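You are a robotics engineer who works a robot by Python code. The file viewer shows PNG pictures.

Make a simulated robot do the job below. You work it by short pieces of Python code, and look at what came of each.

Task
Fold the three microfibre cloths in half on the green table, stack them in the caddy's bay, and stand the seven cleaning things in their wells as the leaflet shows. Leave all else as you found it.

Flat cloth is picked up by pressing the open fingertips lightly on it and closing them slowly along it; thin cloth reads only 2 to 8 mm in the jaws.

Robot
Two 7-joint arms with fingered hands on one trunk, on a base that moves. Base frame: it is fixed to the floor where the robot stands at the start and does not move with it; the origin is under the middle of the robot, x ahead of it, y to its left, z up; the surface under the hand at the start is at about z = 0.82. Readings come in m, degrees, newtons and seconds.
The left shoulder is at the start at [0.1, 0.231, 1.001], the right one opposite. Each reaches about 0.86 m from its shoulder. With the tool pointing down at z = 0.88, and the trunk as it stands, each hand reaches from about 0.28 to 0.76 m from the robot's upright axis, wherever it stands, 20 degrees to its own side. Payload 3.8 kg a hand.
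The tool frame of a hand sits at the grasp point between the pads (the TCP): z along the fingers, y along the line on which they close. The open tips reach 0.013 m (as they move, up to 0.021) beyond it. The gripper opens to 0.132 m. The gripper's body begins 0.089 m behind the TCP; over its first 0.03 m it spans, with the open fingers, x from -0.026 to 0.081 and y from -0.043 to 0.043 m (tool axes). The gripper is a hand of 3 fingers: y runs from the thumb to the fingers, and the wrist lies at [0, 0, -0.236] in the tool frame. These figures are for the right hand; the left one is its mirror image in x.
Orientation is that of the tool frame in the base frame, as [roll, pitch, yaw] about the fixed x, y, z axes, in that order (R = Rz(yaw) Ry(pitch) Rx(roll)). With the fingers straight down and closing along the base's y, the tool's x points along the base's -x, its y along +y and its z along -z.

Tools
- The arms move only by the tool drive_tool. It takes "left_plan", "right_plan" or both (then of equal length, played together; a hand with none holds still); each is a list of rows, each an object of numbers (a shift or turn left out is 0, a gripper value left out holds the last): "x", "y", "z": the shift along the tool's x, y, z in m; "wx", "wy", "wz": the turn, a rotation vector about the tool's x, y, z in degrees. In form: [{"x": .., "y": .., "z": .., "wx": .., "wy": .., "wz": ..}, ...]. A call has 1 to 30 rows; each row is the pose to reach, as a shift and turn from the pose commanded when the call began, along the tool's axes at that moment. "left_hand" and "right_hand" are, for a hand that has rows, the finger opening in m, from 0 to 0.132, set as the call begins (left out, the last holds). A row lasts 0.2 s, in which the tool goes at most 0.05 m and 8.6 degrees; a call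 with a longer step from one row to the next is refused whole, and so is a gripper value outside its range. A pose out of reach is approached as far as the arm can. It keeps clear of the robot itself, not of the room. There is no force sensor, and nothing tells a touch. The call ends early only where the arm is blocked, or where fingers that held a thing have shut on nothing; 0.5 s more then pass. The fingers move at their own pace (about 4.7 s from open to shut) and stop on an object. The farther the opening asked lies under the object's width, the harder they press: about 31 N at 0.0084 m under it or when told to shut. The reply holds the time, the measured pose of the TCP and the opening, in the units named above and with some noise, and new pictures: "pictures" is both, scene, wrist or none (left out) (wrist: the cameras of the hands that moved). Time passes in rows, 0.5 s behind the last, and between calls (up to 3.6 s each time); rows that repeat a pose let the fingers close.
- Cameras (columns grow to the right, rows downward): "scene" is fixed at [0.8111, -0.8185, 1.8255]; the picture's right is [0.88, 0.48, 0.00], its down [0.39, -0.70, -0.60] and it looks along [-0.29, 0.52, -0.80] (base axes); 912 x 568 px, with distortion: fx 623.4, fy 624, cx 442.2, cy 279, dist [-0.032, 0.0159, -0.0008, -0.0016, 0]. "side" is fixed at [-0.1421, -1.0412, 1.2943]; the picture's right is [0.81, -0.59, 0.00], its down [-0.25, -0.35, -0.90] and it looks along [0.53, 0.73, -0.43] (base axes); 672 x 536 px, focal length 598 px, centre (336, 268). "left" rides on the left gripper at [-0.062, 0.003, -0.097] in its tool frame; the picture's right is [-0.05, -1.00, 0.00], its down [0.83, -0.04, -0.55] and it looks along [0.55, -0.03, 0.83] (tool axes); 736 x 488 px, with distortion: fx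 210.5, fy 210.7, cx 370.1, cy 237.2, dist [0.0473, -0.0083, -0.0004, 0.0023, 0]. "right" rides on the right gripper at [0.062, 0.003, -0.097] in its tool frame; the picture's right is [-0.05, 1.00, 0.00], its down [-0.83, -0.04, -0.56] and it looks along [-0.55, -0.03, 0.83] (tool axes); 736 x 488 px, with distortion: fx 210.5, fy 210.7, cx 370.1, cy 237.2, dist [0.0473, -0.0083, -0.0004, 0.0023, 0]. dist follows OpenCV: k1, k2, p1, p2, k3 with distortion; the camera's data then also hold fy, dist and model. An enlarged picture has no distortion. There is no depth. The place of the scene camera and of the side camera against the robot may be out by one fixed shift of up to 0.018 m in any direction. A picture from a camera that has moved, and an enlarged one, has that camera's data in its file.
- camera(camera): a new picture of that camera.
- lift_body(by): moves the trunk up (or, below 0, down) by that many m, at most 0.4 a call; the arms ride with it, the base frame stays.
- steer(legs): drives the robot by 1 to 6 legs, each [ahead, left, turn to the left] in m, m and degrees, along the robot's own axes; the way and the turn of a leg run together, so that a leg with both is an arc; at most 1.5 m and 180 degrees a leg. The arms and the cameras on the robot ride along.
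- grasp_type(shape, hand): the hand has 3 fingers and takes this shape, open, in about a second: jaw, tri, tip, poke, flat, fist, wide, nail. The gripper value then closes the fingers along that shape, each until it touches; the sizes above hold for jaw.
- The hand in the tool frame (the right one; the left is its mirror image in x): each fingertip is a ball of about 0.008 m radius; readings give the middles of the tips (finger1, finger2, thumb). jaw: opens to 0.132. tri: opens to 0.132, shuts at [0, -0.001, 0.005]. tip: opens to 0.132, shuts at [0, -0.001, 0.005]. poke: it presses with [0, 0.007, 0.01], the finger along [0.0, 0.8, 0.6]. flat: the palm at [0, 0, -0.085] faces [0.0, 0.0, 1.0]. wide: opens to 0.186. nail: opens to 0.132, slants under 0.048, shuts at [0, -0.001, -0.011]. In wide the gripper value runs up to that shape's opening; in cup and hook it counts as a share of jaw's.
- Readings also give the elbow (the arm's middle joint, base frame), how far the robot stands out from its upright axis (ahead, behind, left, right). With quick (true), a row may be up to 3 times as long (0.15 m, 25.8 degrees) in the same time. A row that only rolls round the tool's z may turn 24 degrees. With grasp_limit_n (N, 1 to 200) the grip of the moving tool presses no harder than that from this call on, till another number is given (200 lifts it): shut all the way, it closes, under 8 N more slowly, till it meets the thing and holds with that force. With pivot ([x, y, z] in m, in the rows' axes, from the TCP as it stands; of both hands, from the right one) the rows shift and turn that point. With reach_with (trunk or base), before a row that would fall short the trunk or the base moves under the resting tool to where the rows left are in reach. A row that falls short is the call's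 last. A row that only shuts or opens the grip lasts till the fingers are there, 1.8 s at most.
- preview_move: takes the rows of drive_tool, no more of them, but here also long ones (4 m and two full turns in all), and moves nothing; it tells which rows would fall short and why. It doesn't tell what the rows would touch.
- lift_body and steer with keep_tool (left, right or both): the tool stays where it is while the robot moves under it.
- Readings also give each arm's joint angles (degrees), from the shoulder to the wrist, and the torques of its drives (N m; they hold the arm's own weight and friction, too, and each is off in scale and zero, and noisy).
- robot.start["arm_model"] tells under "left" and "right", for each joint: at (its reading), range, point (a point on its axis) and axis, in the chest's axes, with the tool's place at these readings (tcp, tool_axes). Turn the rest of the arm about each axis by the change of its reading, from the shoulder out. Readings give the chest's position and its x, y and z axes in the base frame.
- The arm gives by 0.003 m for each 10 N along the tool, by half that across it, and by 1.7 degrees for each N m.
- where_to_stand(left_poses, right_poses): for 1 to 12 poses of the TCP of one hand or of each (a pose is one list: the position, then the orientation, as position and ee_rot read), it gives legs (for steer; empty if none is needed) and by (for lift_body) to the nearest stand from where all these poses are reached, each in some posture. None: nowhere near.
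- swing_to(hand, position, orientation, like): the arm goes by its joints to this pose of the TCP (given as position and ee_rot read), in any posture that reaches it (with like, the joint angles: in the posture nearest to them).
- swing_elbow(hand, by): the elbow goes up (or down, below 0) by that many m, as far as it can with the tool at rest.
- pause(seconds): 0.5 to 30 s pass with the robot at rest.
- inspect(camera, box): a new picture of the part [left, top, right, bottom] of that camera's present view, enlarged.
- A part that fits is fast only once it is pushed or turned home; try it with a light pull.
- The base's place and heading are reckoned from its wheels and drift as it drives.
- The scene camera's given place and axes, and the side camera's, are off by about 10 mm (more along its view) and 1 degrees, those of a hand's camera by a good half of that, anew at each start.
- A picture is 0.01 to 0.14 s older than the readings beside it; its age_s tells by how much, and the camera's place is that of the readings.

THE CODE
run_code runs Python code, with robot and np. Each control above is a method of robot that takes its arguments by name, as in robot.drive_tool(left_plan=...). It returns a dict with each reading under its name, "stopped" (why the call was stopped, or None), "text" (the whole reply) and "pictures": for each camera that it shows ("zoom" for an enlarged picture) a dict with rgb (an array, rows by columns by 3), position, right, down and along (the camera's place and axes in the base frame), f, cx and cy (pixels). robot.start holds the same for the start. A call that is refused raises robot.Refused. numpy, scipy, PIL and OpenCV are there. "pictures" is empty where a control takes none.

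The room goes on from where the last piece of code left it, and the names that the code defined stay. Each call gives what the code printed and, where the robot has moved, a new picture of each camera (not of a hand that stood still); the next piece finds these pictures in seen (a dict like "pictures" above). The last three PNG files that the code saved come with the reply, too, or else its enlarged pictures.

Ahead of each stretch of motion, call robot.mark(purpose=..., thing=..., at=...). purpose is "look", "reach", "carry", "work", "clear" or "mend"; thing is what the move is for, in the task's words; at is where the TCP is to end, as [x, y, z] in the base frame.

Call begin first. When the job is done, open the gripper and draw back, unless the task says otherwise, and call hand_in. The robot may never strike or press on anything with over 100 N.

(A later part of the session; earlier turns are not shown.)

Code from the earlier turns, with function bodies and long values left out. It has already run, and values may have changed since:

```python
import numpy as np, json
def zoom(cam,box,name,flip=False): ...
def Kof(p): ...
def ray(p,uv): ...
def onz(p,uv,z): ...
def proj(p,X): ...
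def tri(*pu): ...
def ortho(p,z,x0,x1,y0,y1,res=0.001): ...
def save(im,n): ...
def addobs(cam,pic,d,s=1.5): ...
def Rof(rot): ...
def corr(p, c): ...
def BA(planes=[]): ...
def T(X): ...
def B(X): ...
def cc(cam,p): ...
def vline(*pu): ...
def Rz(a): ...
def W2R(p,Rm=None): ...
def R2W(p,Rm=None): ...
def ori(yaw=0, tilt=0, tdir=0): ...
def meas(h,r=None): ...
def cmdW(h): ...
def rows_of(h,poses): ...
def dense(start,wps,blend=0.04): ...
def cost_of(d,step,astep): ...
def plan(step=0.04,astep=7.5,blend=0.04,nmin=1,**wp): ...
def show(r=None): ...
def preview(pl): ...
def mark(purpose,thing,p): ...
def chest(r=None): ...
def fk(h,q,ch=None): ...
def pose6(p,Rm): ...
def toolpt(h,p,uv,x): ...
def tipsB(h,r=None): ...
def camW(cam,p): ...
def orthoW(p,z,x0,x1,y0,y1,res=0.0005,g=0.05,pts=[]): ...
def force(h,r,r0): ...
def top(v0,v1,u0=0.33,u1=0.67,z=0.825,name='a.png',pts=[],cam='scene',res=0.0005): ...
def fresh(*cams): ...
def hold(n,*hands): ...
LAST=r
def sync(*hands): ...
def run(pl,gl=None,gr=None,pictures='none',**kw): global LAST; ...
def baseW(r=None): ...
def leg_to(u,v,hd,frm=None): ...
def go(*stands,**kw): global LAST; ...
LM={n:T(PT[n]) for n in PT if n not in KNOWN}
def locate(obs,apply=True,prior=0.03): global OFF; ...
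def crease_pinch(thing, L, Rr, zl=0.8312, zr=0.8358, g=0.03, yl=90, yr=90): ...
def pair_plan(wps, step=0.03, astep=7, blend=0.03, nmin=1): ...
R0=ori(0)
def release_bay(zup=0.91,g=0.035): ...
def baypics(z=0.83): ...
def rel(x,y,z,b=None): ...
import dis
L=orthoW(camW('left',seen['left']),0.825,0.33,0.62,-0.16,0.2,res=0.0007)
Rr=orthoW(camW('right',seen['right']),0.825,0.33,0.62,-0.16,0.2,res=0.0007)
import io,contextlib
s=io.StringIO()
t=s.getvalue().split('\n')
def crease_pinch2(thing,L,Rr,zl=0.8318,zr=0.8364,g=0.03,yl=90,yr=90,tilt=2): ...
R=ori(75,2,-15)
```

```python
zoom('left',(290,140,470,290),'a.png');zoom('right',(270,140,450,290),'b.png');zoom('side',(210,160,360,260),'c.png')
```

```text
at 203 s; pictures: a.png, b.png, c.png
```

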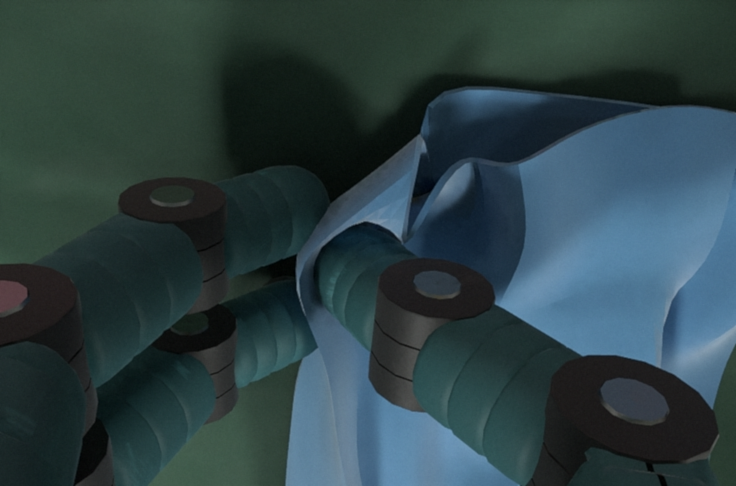

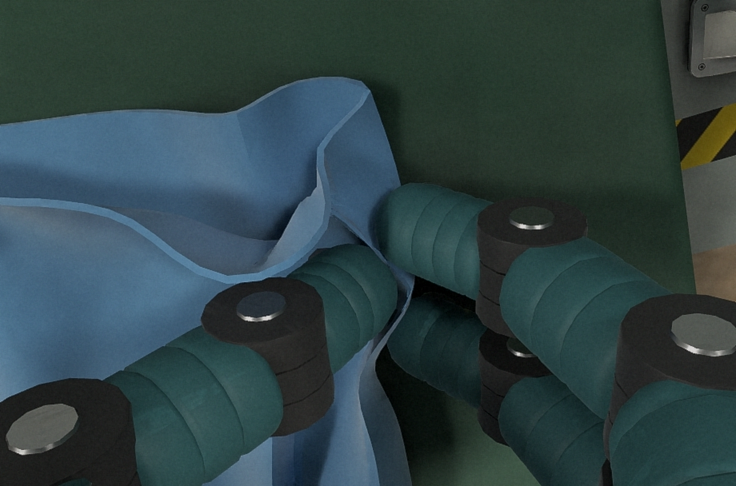

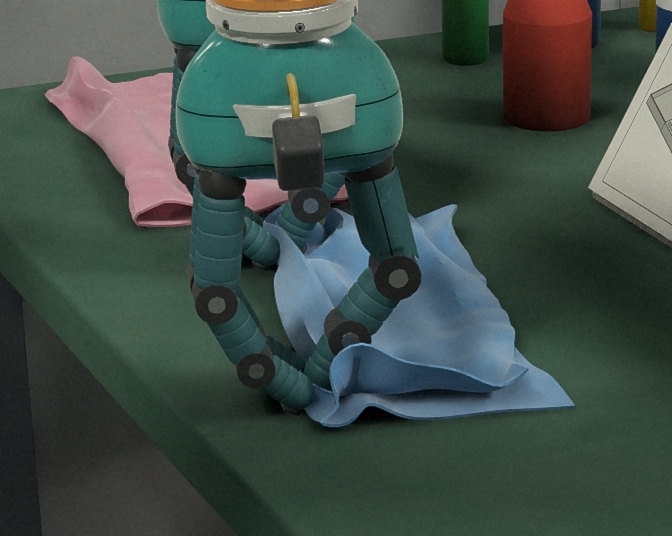

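```python
c0=(cmdW('left')[0]+cmdW('right')[0])/2; d=Rz(-15)@np.array([1,0,0]); Rv=ori(75)
e=c0+0.045*d+[0,0,0.165]
mark('carry','blue cloth',e)
run(pair_plan([(c0+[0,0,0.012],ori(75,2,-15)),(c0+0.018*d+[0,0,0.05],Rv),(c0+0.045*d+[0,0,0.105],Rv),(e,Rv)],step=0.022,blend=0.02));show()
zoom('side',(170,80,400,290),'a.png')
```

```text
t 204.9 stopped None base [0.0248, 0.0828, -21.4] chest [0.0431, 0.0764, 1.1338]
left p [0.5003 0.0897 0.9988] err [ 0.0271 -0.8464  0.6847] rot err [-0.  -0.   0.1] gap 0.0 elbow [0.394 0.36  1.305]
   q [134.6, 55.0, -104.9, 99.6, -62.2, 73.7, 58.7] tq [14.35, 3.16, 5.7, -2.61, -0.25, 0.49, 0.05] tips [[-0.0124, 0.0058, 0.0062], [0.0118, 0.0065, 0.0059], [0.0004, -0.0057, 0.0045]]
right p [ 0.4548 -0.0732  1.002 ] err [0.5514 0.2451 0.5153] rot err [0.  0.  0.1] gap 0.0 elbow [ 0.299 -0.328  1.227]
   q [115.9, 51.9, -76.2, 100.6, 104.3, -90.8, -101.2] tq [16.59, 3.6, 8.37, 0.0, -0.04, -0.45, 0.52] tips [[0.0121, 0.0069, 0.0055], [-0.013, 0.0057, 0.0044], [0.0002, -0.0073, 0.0046]]
at 205 s; pictures: scene, right, left, side, a.png
```

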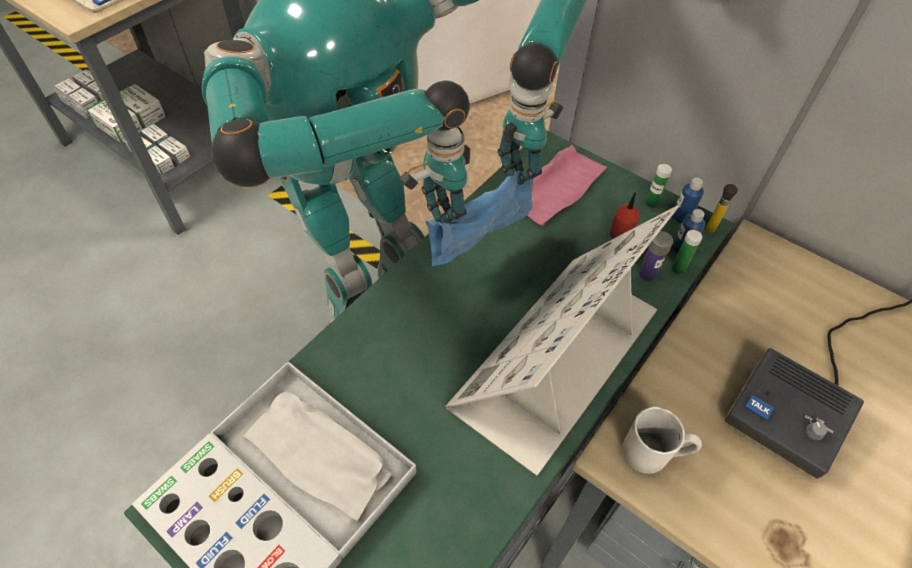

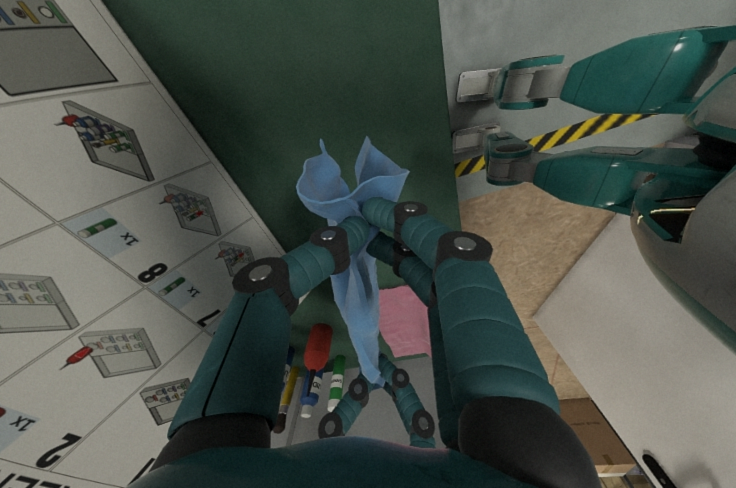

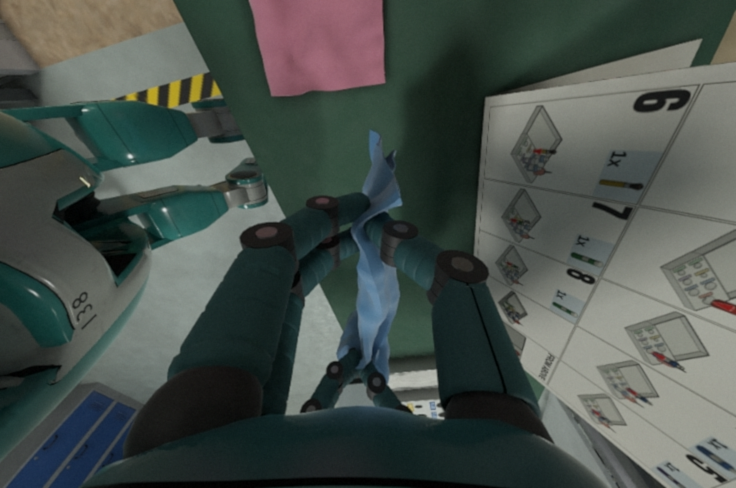

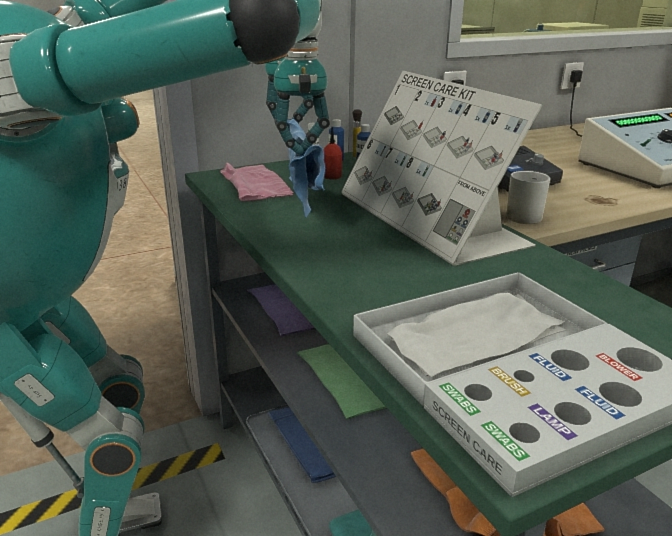

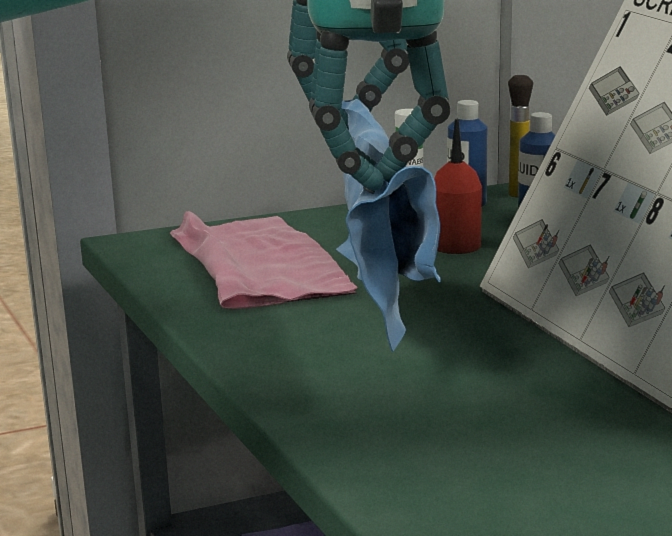

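```python
mark('carry','blue cloth',(0.523,-0.60,0.985))
go((0.01,-0.40,-32));show()
fresh('left','right')
for c in ('left','right'):
    cw=camW(c,seen[c]); print(c,{k:np.round(proj(cw,LM[k])[0]).tolist() for k in ('hSi','hSo','hB','hL','hFi','hFo','hBl','cNL','cFL','cNR','dN','dF')})
```

```text
legs [[0.1734, -0.4498, -21.7]] stopped None base [  0.      -0.4036 -32.3952]
t 210.3 stopped None base [-0.0785, -0.3889, -43.5] chest [-0.0619, -0.3994, 1.134]
left p [ 0.4599 -0.5754  0.9986] err [0. 0. 0.] rot err [0. 0. 0.] gap 0.0 elbow [ 0.462 -0.285  1.305]
   q [134.6, 54.9, -105.0, 99.6, -62.2, 73.7, 58.7] tq [14.05, 4.12, 5.78, -2.34, -0.3, 0.47, 0.04] tips [[-0.0124, 0.0058, 0.0062], [0.0118, 0.0065, 0.0059], [0.0004, -0.0057, 0.0045]]
right p [ 0.3566 -0.7088  1.0017] err [0. 0. 0.] rot err [0. 0. 0.] gap 0.0 elbow [ 0.117 -0.886  1.227]
   q [115.8, 51.9, -76.2, 100.7, 104.3, -90.8, -101.2] tq [16.5, 3.71, 8.4, -0.62, -0.07, -0.62, 0.47] tips [[0.0121, 0.0069, 0.0055], [-0.013, 0.0057, 0.0044], [0.0, -0.0053, 0.0047]]
left {'hSi': [367.0, 217.0], 'hSo': [395.0, 253.0], 'hB': [413.0, 189.0], 'hL': [438.0, 231.0], 'hFi': [474.0, 153.0], 'hFo': [493.0, 203.0], 'hBl': [562.0, 137.0], 'cNL': [192.0, 65.0], 'cFL': [514.0, -226.0], 'cNR': [383.0, 279.0], 'dN': [322.0, 209.0], 'dF': [600.0, 22.0]}
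right {'hSi': [370.0, 235.0], 'hSo': [331.0, 197.0], 'hB': [335.0, 260.0], 'hL': [296.0, 227.0], 'hFi': [303.0, 282.0], 'hFo': [264.0, 255.0], 'hBl': [255.0, 291.0], 'cNL': [468.0, 300.0], 'cFL': [344.0, 356.0], 'cNR': [335.0, 148.0], 'dN': [412.0, 239.0], 'dF': [280.0, 321.0]}
at 211 s; pictures: scene, right, left, side
```

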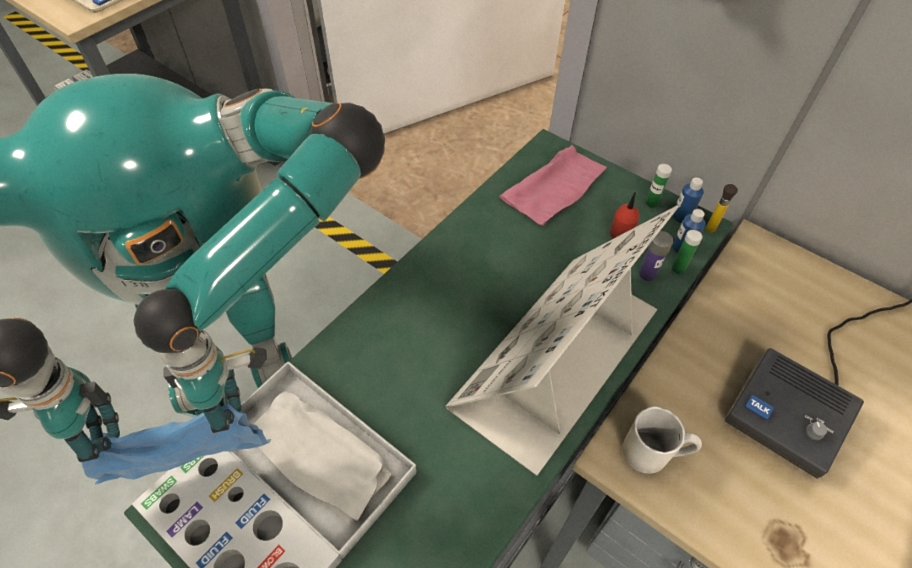

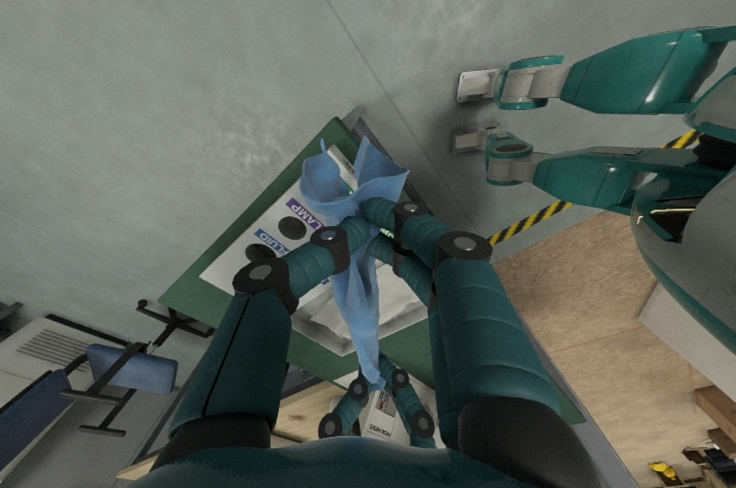

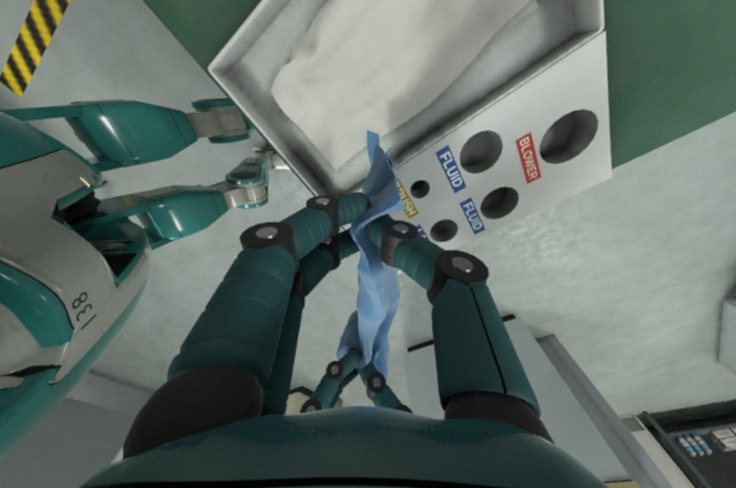

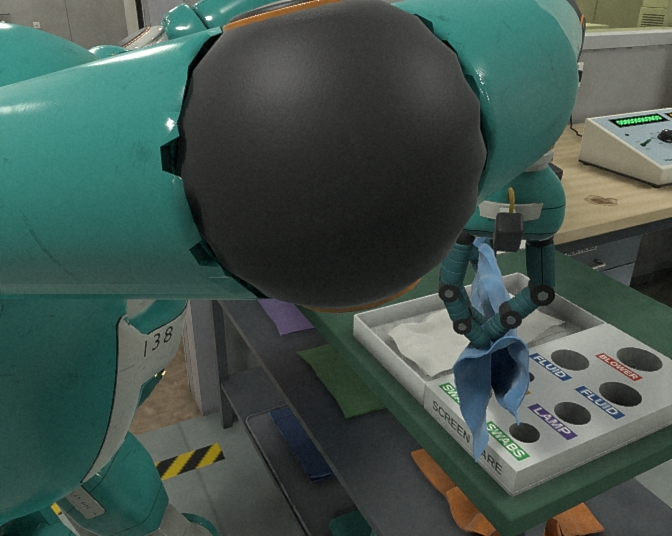

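```python
locate([('left',seen['left'],{'hB':(419.5,188.5),'hL':(444,230.5),'hFi':(481,151.5),'hFo':(499.5,202.5),'hBl':(568.5,137),'cNL':(208,68)}),
        ('right',seen['right'],{'hL':(292,227.5)})])
show()
zoom('scene',(40,370,300,530),'a.png'); zoom('side',(410,230,600,480),'b.png')
top(-0.64,-0.38,0.35,0.70,0.83,'c.png')
```

```text
corr mm,deg [-6.3822  6.3456 -0.0356] OFF [ 0.0057  0.0006 -1.4404] res [0.  0.3 0.3 0.1 0.1 0.9 1.2]
t 210.3 stopped None base [-0.0785, -0.3889, -43.5] chest [-0.0619, -0.3994, 1.134]
left p [ 0.4527 -0.57    0.9986] err [0. 0. 0.] rot err [0. 0. 0.] gap 0.0 elbow [ 0.455 -0.279  1.305]
   q [134.6, 54.9, -105.0, 99.6, -62.2, 73.7, 58.7] tq [14.05, 4.12, 5.78, -2.34, -0.3, 0.47, 0.04] tips [[-0.0124, 0.0058, 0.0062], [0.0118, 0.0065, 0.0059], [0.0004, -0.0057, 0.0045]]
right p [ 0.3494 -0.7034  1.0017] err [0. 0. 0.] rot err [0. 0. 0.] gap 0.0 elbow [ 0.11  -0.881  1.227]
   q [115.8, 51.9, -76.2, 100.7, 104.3, -90.8, -101.2] tq [16.5, 3.71, 8.4, -0.62, -0.07, -0.62, 0.47] tips [[0.0121, 0.0069, 0.0055], [-0.013, 0.0057, 0.0044], [0.0, -0.0053, 0.0047]]
at 211 s; pictures: a.png, b.png, c.png
```

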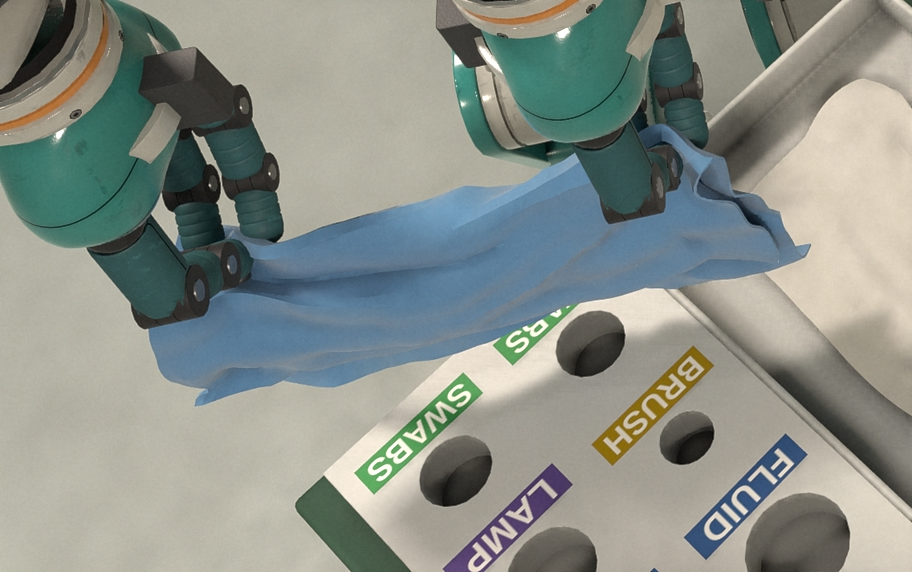

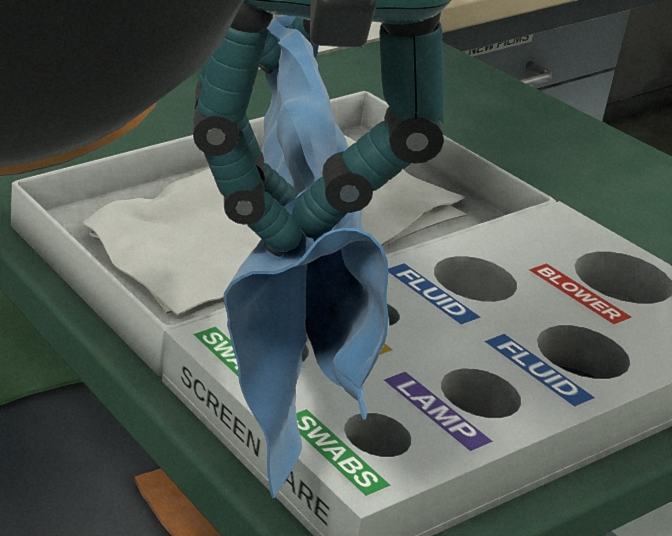

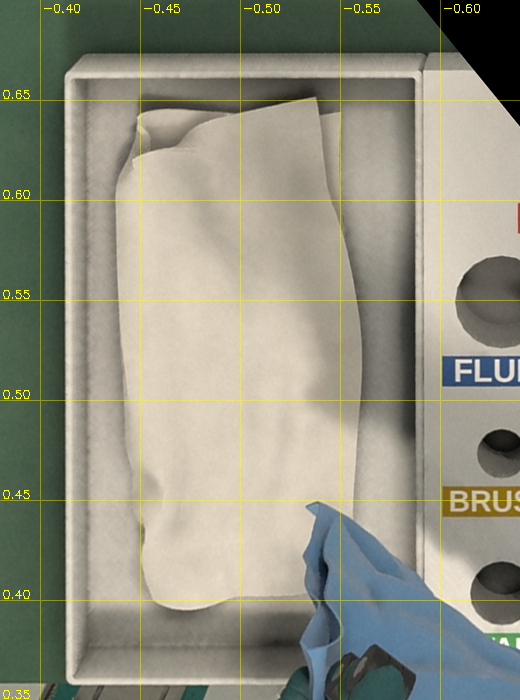

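```python
wps=[((0.523,-0.60,0.99),R0),((0.523,-0.595,0.968),R0),((0.523,-0.572,0.939),ori(0,2,-90)),((0.523,-0.52,0.888),ori(0,6,-90))]
pl=pair_plan(wps[:1],step=0.03,astep=6)
r=preview(pl);print(r['text'][:400] if isinstance(r,dict) else r)
mark('carry','blue cloth',(0.523,-0.47,0.853))
run(pl)
run(pair_plan(wps[1:],step=0.016,blend=0.015));show()
baypics()
```

```text
every row is in reach
left fingertips at the last pose, as now bent (base frame): [[0.498, -0.702, 0.983], [0.475, -0.698, 0.983], [0.484, -0.712, 0.984]]
right fingertips at the last pose, as now bent (base frame): [[0.31, -0.662, 0.987], [0.333, -0.668, 0.988], [0.319, -0.677, 0.989]]
t 216.7 stopped None base [-0.0786, -0.389, -43.5] chest [-0.0617, -0.4004, 1.1329]
left p [ 0.607  -0.5204  0.888 ] err [-0.35    0.8725 -0.1337] rot err [ 0.2  0.3 -0.2] gap 0.0 elbow [ 0.494 -0.233  1.206]
   q [112.2, 61.8, -100.1, 81.9, -71.5, 66.8, -18.7] tq [16.19, 4.91, 6.71, -1.37, -0.15, -0.16, 0.05] tips [[-0.0124, 0.0058, 0.0062], [0.0118, 0.0065, 0.0059], [0.0004, -0.0057, 0.0045]]
right p [ 0.4383 -0.5187  0.8914] err [-0.3371  0.0638  0.4337] rot err [ 0.4 -0.  -0.2] gap 0.0 elbow [ 0.236 -0.707  1.184]
   q [119.6, 12.6, -88.2, 73.8, 98.6, -82.2, -37.3] tq [16.46, 5.0, 8.71, -0.23, 0.1, -0.1, 0.41] tips [[0.0121, 0.0069, 0.0055], [-0.013, 0.0057, 0.0044], [0.0, -0.0053, 0.0047]]
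at 217 s; pictures: scene, right, left, side, c.png, a.png, b.png
```

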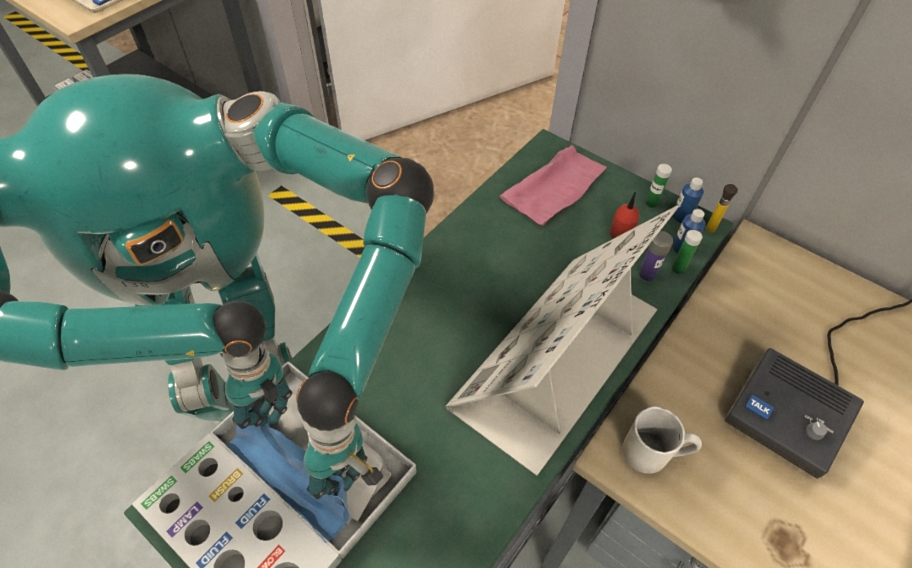

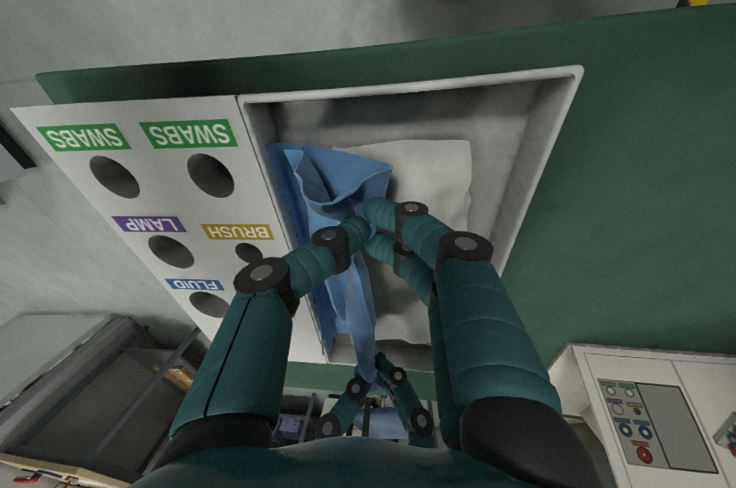

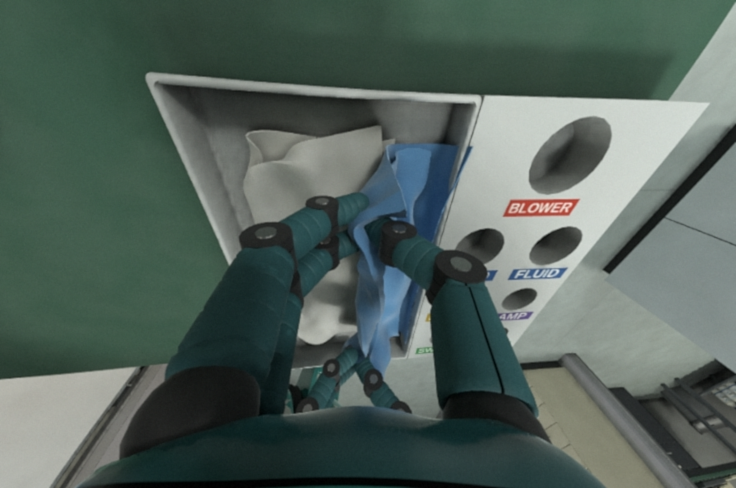

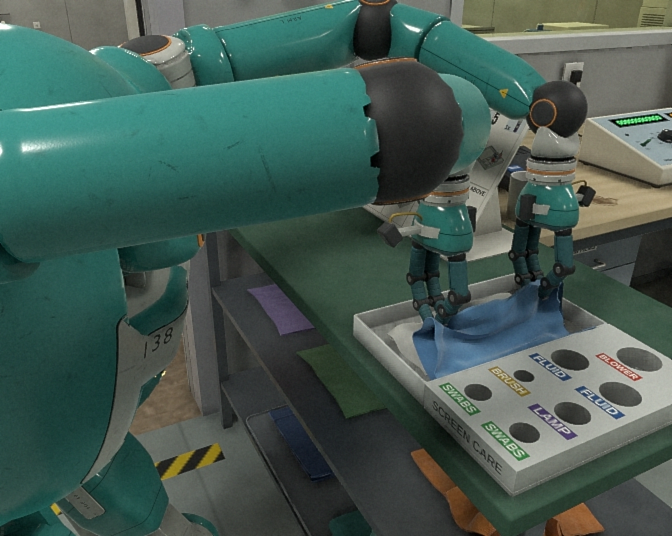

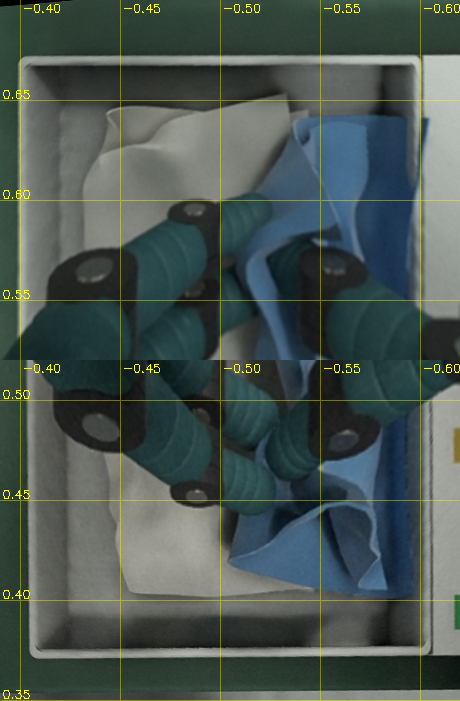

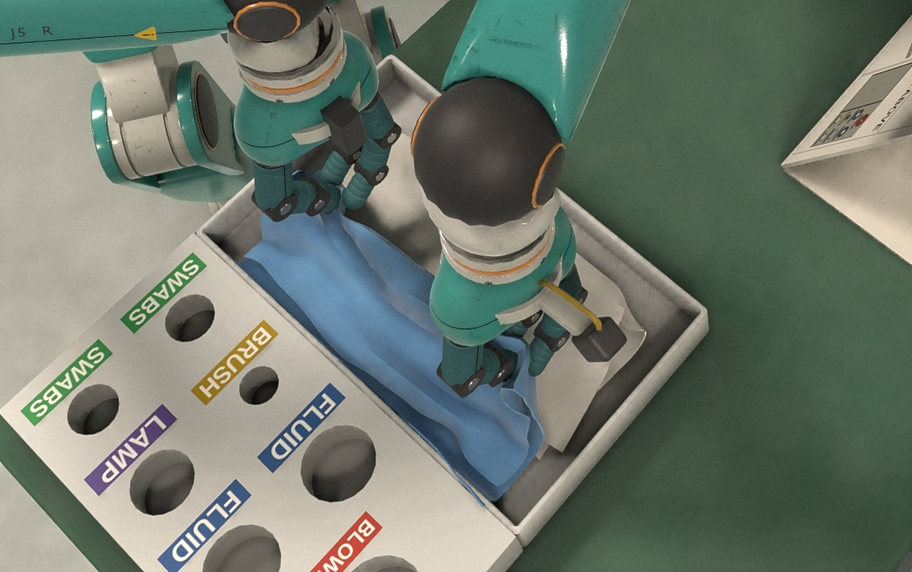

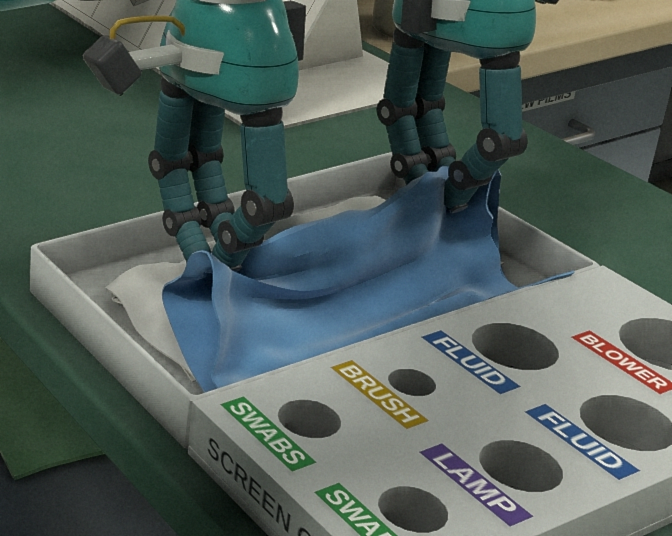

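```python
mark('carry','blue cloth',(0.524,-0.463,0.853))
run(pair_plan([((0.524,-0.478,0.872),ori(0,9,-90)),((0.524,-0.463,0.853),ori(0,12,-90))],step=0.014,blend=0.012));show()
baypics()
```

```text
t 219.2 stopped None base [-0.0786, -0.389, -43.5] chest [-0.0617, -0.4004, 1.1329]
left p [ 0.6079 -0.463   0.853 ] err [-0.4154  1.227  -0.1329] rot err [ 0.2  0.2 -0.1] gap 0.0 elbow [ 0.488 -0.163  1.193]
   q [105.7, 73.3, -99.8, 92.0, -74.0, 56.5, -22.0] tq [14.54, 4.74, 6.85, -1.16, -0.07, -0.11, 0.02] tips [[-0.0124, 0.0058, 0.0062], [0.0118, 0.0065, 0.0059], [0.0004, -0.0057, 0.0045]]
right p [ 0.4395 -0.462   0.8555] err [-0.1692 -0.2353 -0.1997] rot err [ 0.3 -0.  -0.1] gap 0.0 elbow [ 0.248 -0.632  1.159]
   q [119.8, -1.7, -90.8, 62.2, 95.8, -84.4, -34.5] tq [15.46, 4.7, 7.4, -0.37, 0.07, -0.16, 0.46] tips [[0.0121, 0.0069, 0.0055], [-0.013, 0.0057, 0.0044], [0.0, -0.0053, 0.0047]]
at 219 s; pictures: scene, right, left, side, c.png, a.png, b.png
```

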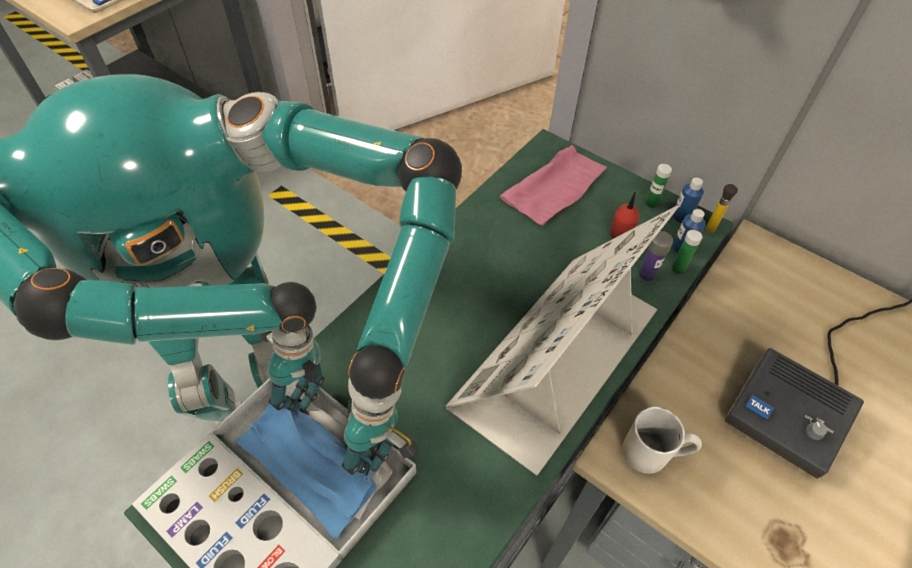

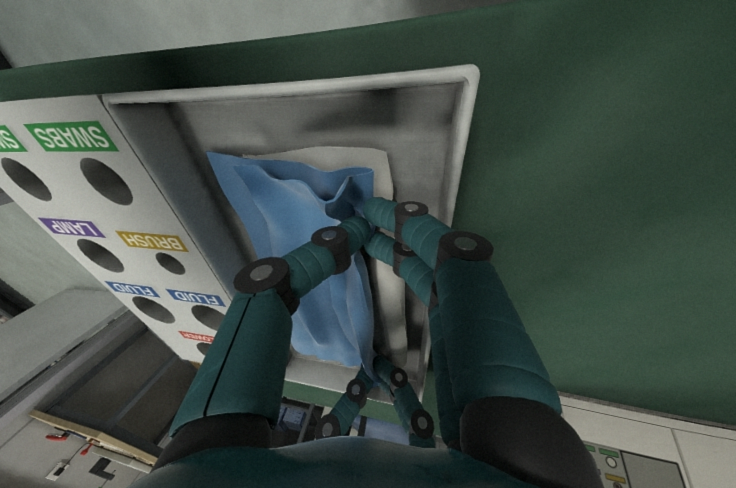

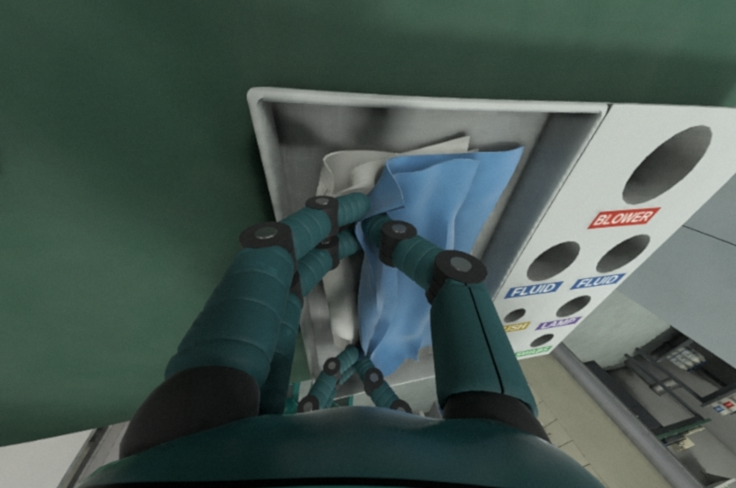

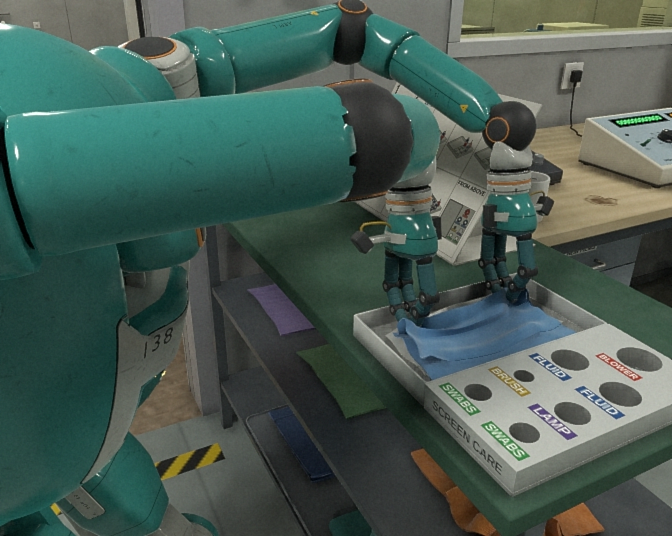

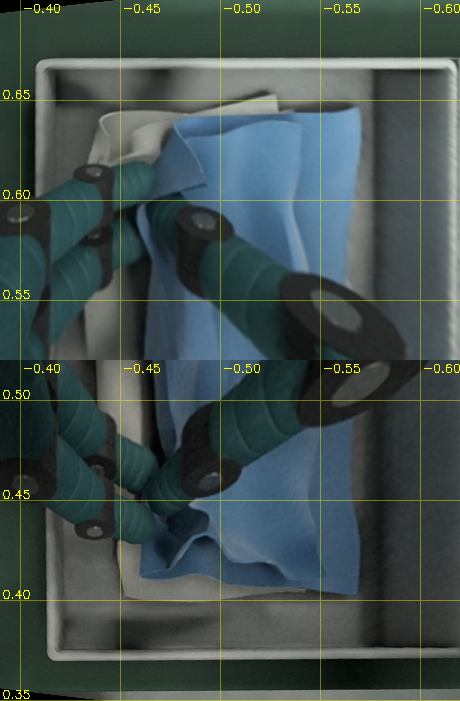

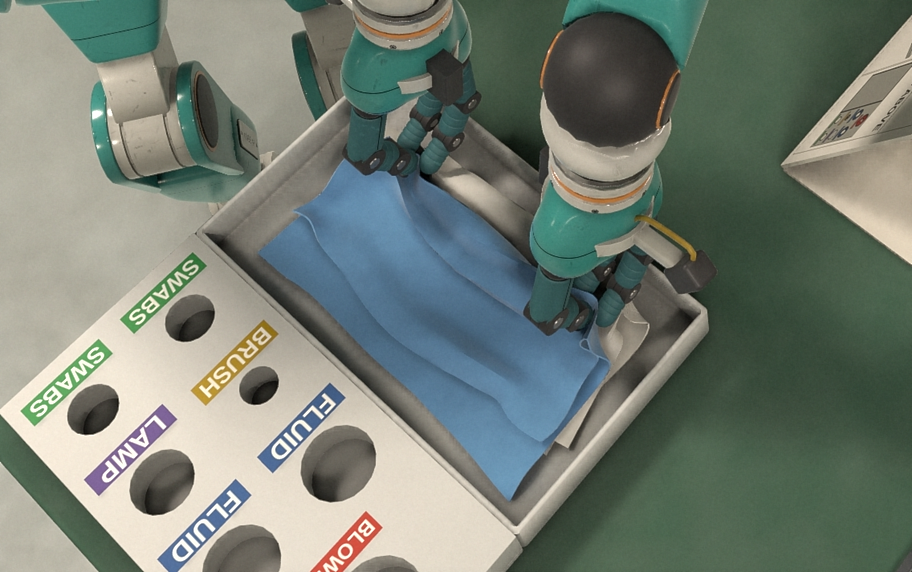

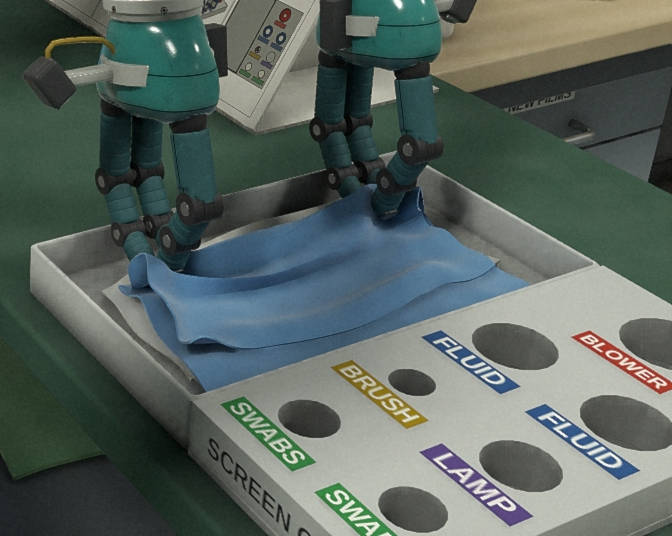

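```python
mark('clear','blue cloth',(0.524,-0.466,0.905))
release_bay(zup=0.905)
baypics()
```

```text
t 222.2 stopped None base [-0.0786, -0.389, -43.5] chest [-0.0618, -0.3999, 1.1336]
left p [ 0.608  -0.4763  0.9048] err [-0.3565 -0.0111 -0.2   ] rot err [0.2 0.  0. ] gap 0.036 elbow [ 0.489 -0.215  1.222]
   q [114.9, 65.4, -102.3, 85.0, -72.4, 72.7, -18.7] tq [15.35, 3.56, 6.93, -1.54, 0.0, 0.07, 0.03] tips [[-0.012, 0.0257, 0.0055], [0.0122, 0.0245, 0.0055], [-0.0001, -0.027, 0.004]]
right p [ 0.4395 -0.4739  0.9094] err [-0.1652 -0.1592  0.4   ] rot err [ 0.1 -0.2 -0.1] gap 0.0347 elbow [ 0.239 -0.693  1.185]
   q [119.9, 10.2, -84.2, 71.9, 100.8, -81.2, -36.6] tq [16.76, 5.21, 8.25, -0.31, 0.04, -0.1, 0.45] tips [[0.0116, 0.0243, 0.0048], [-0.0121, 0.0252, 0.0056], [-0.0006, -0.0263, 0.0039]]
at 222 s; pictures: scene, right, left, side, c.png, a.png, b.png
```

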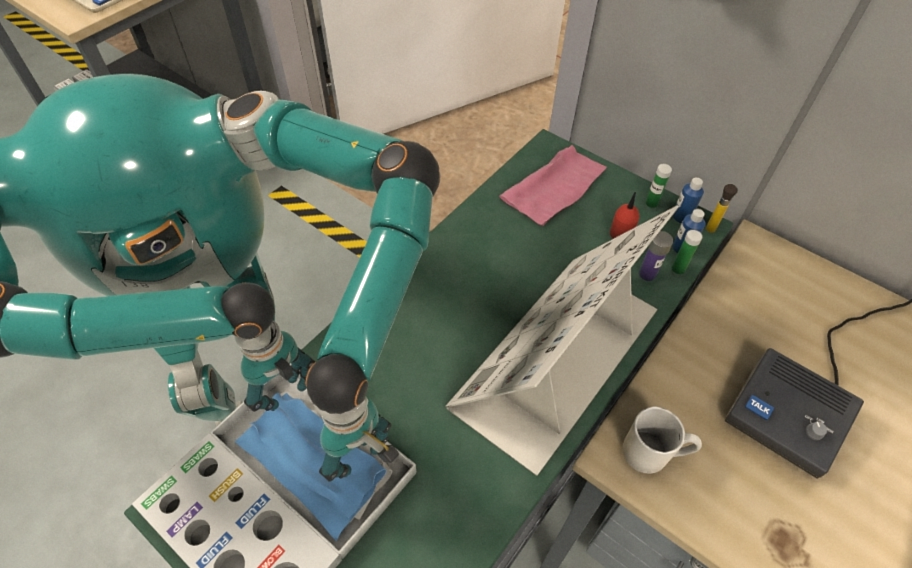

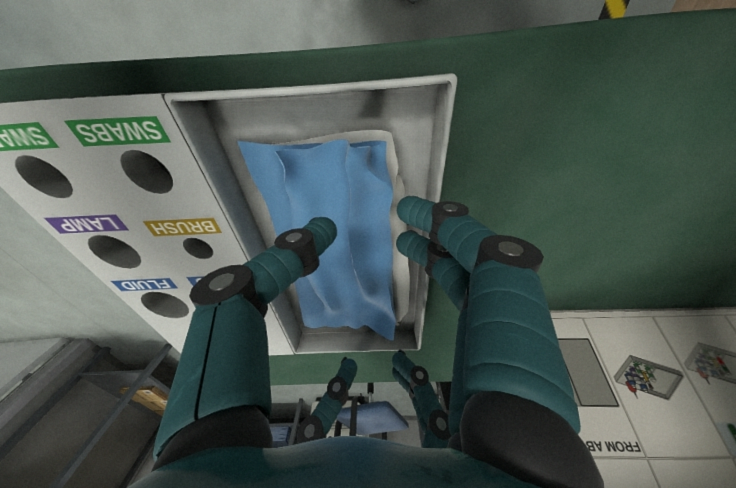

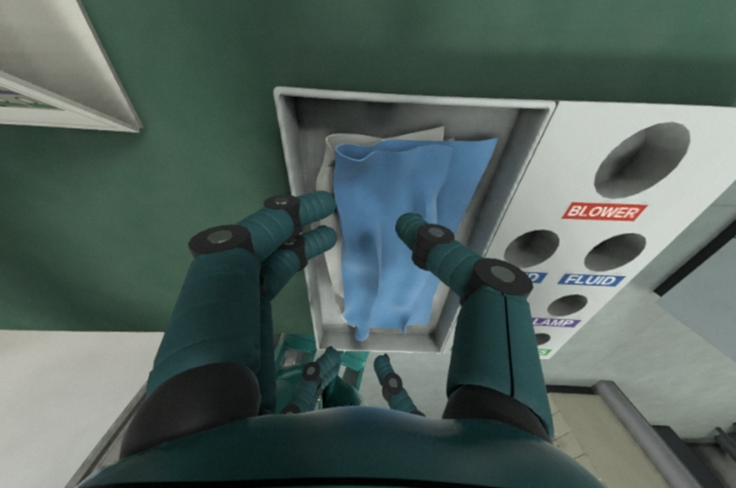

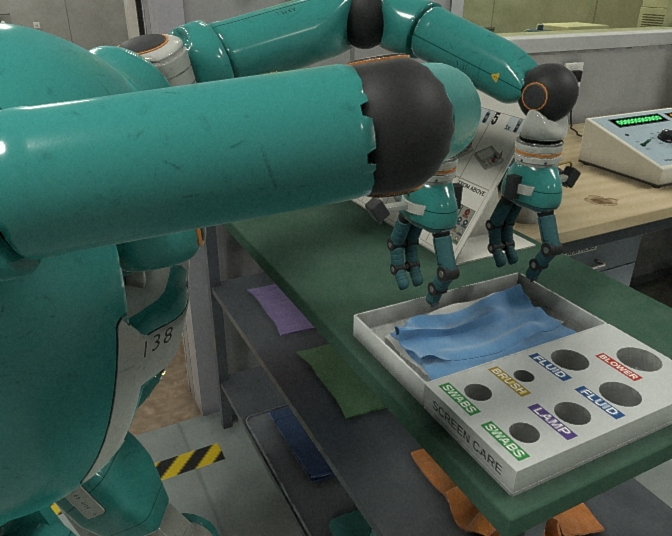

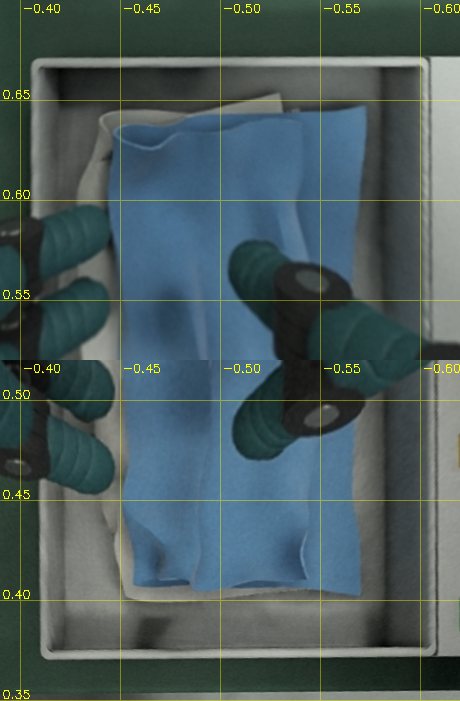

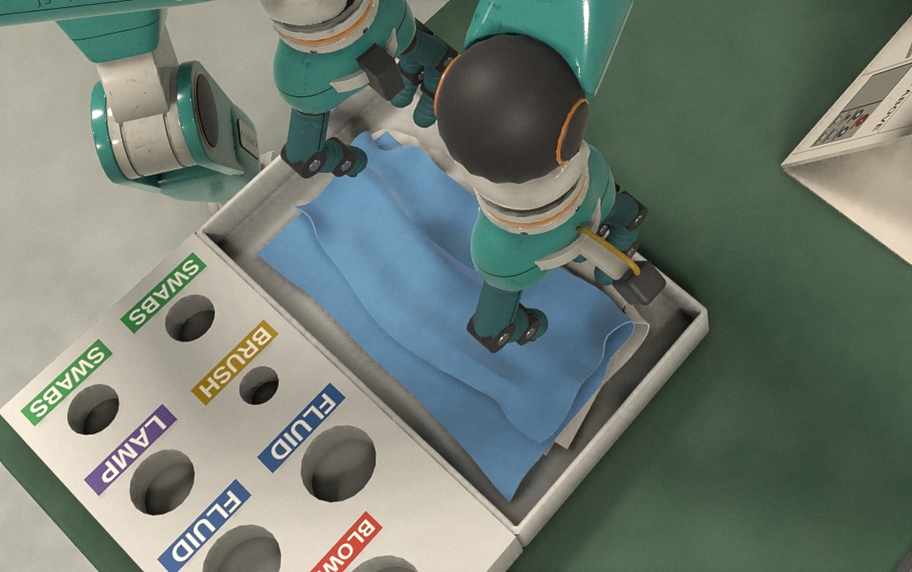

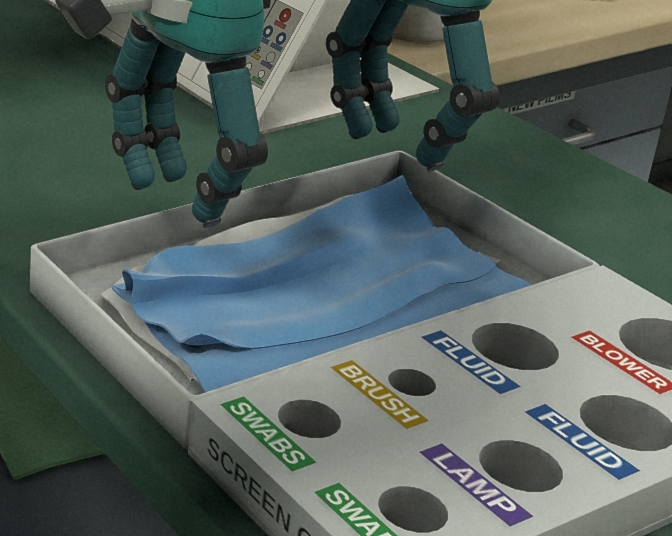

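```python
Rs=ori(0,1,-90)
pL=np.array([0.600,-0.480,0.8425]);pR=np.array([0.450,-0.484,0.847])
mark('reach','blue cloth',pL)
run(plan(left=[(pL+[0,0,0.012],Rs)],right=[(pR+[0,0,0.012],Rs)],step=0.02),gl=0.026,gr=0.026)
r0=dict(LAST)
run(plan(left=[(pL,Rs)],right=[(pR,Rs)],step=0.005));show()
print(force('left',LAST,r0),force('right',LAST,r0))
baypics()
```

```text
t 225.0 stopped None base [-0.0786, -0.389, -43.5] chest [-0.0621, -0.3999, 1.134]
left p [ 0.5993 -0.4798  0.8429] err [-0.6718  0.1805  0.4   ] rot err [ 0.2 -0.2 -0.1] gap 0.0257 elbow [ 0.495 -0.22   1.194]
   q [108.8, 63.2, -103.1, 86.2, -76.3, 65.2, -16.1] tq [14.25, 3.78, 6.05, -1.19, -0.13, -0.02, 0.03] tips [[-0.0121, 0.0207, 0.0051], [0.0123, 0.0201, 0.0048], [-0.0006, -0.0219, 0.0041]]
right p [ 0.4499 -0.4846  0.8474] err [-0.0682 -0.5746  0.4   ] rot err [ 0.2  0.3 -0.1] gap 0.0251 elbow [ 0.242 -0.685  1.149]
   q [114.8, 6.7, -88.7, 66.4, 97.6, -77.3, -39.7] tq [16.22, 3.66, 7.94, 0.07, 0.11, -0.01, 0.35] tips [[0.0121, 0.0207, 0.0059], [-0.0123, 0.0209, 0.0045], [0.0001, -0.0223, 0.0039]]
[ 0.4 -0.5  2.4] [-0.4 -0.5  1.2]
at 225 s; pictures: scene, right, left, side, c.png, a.png, b.png
```

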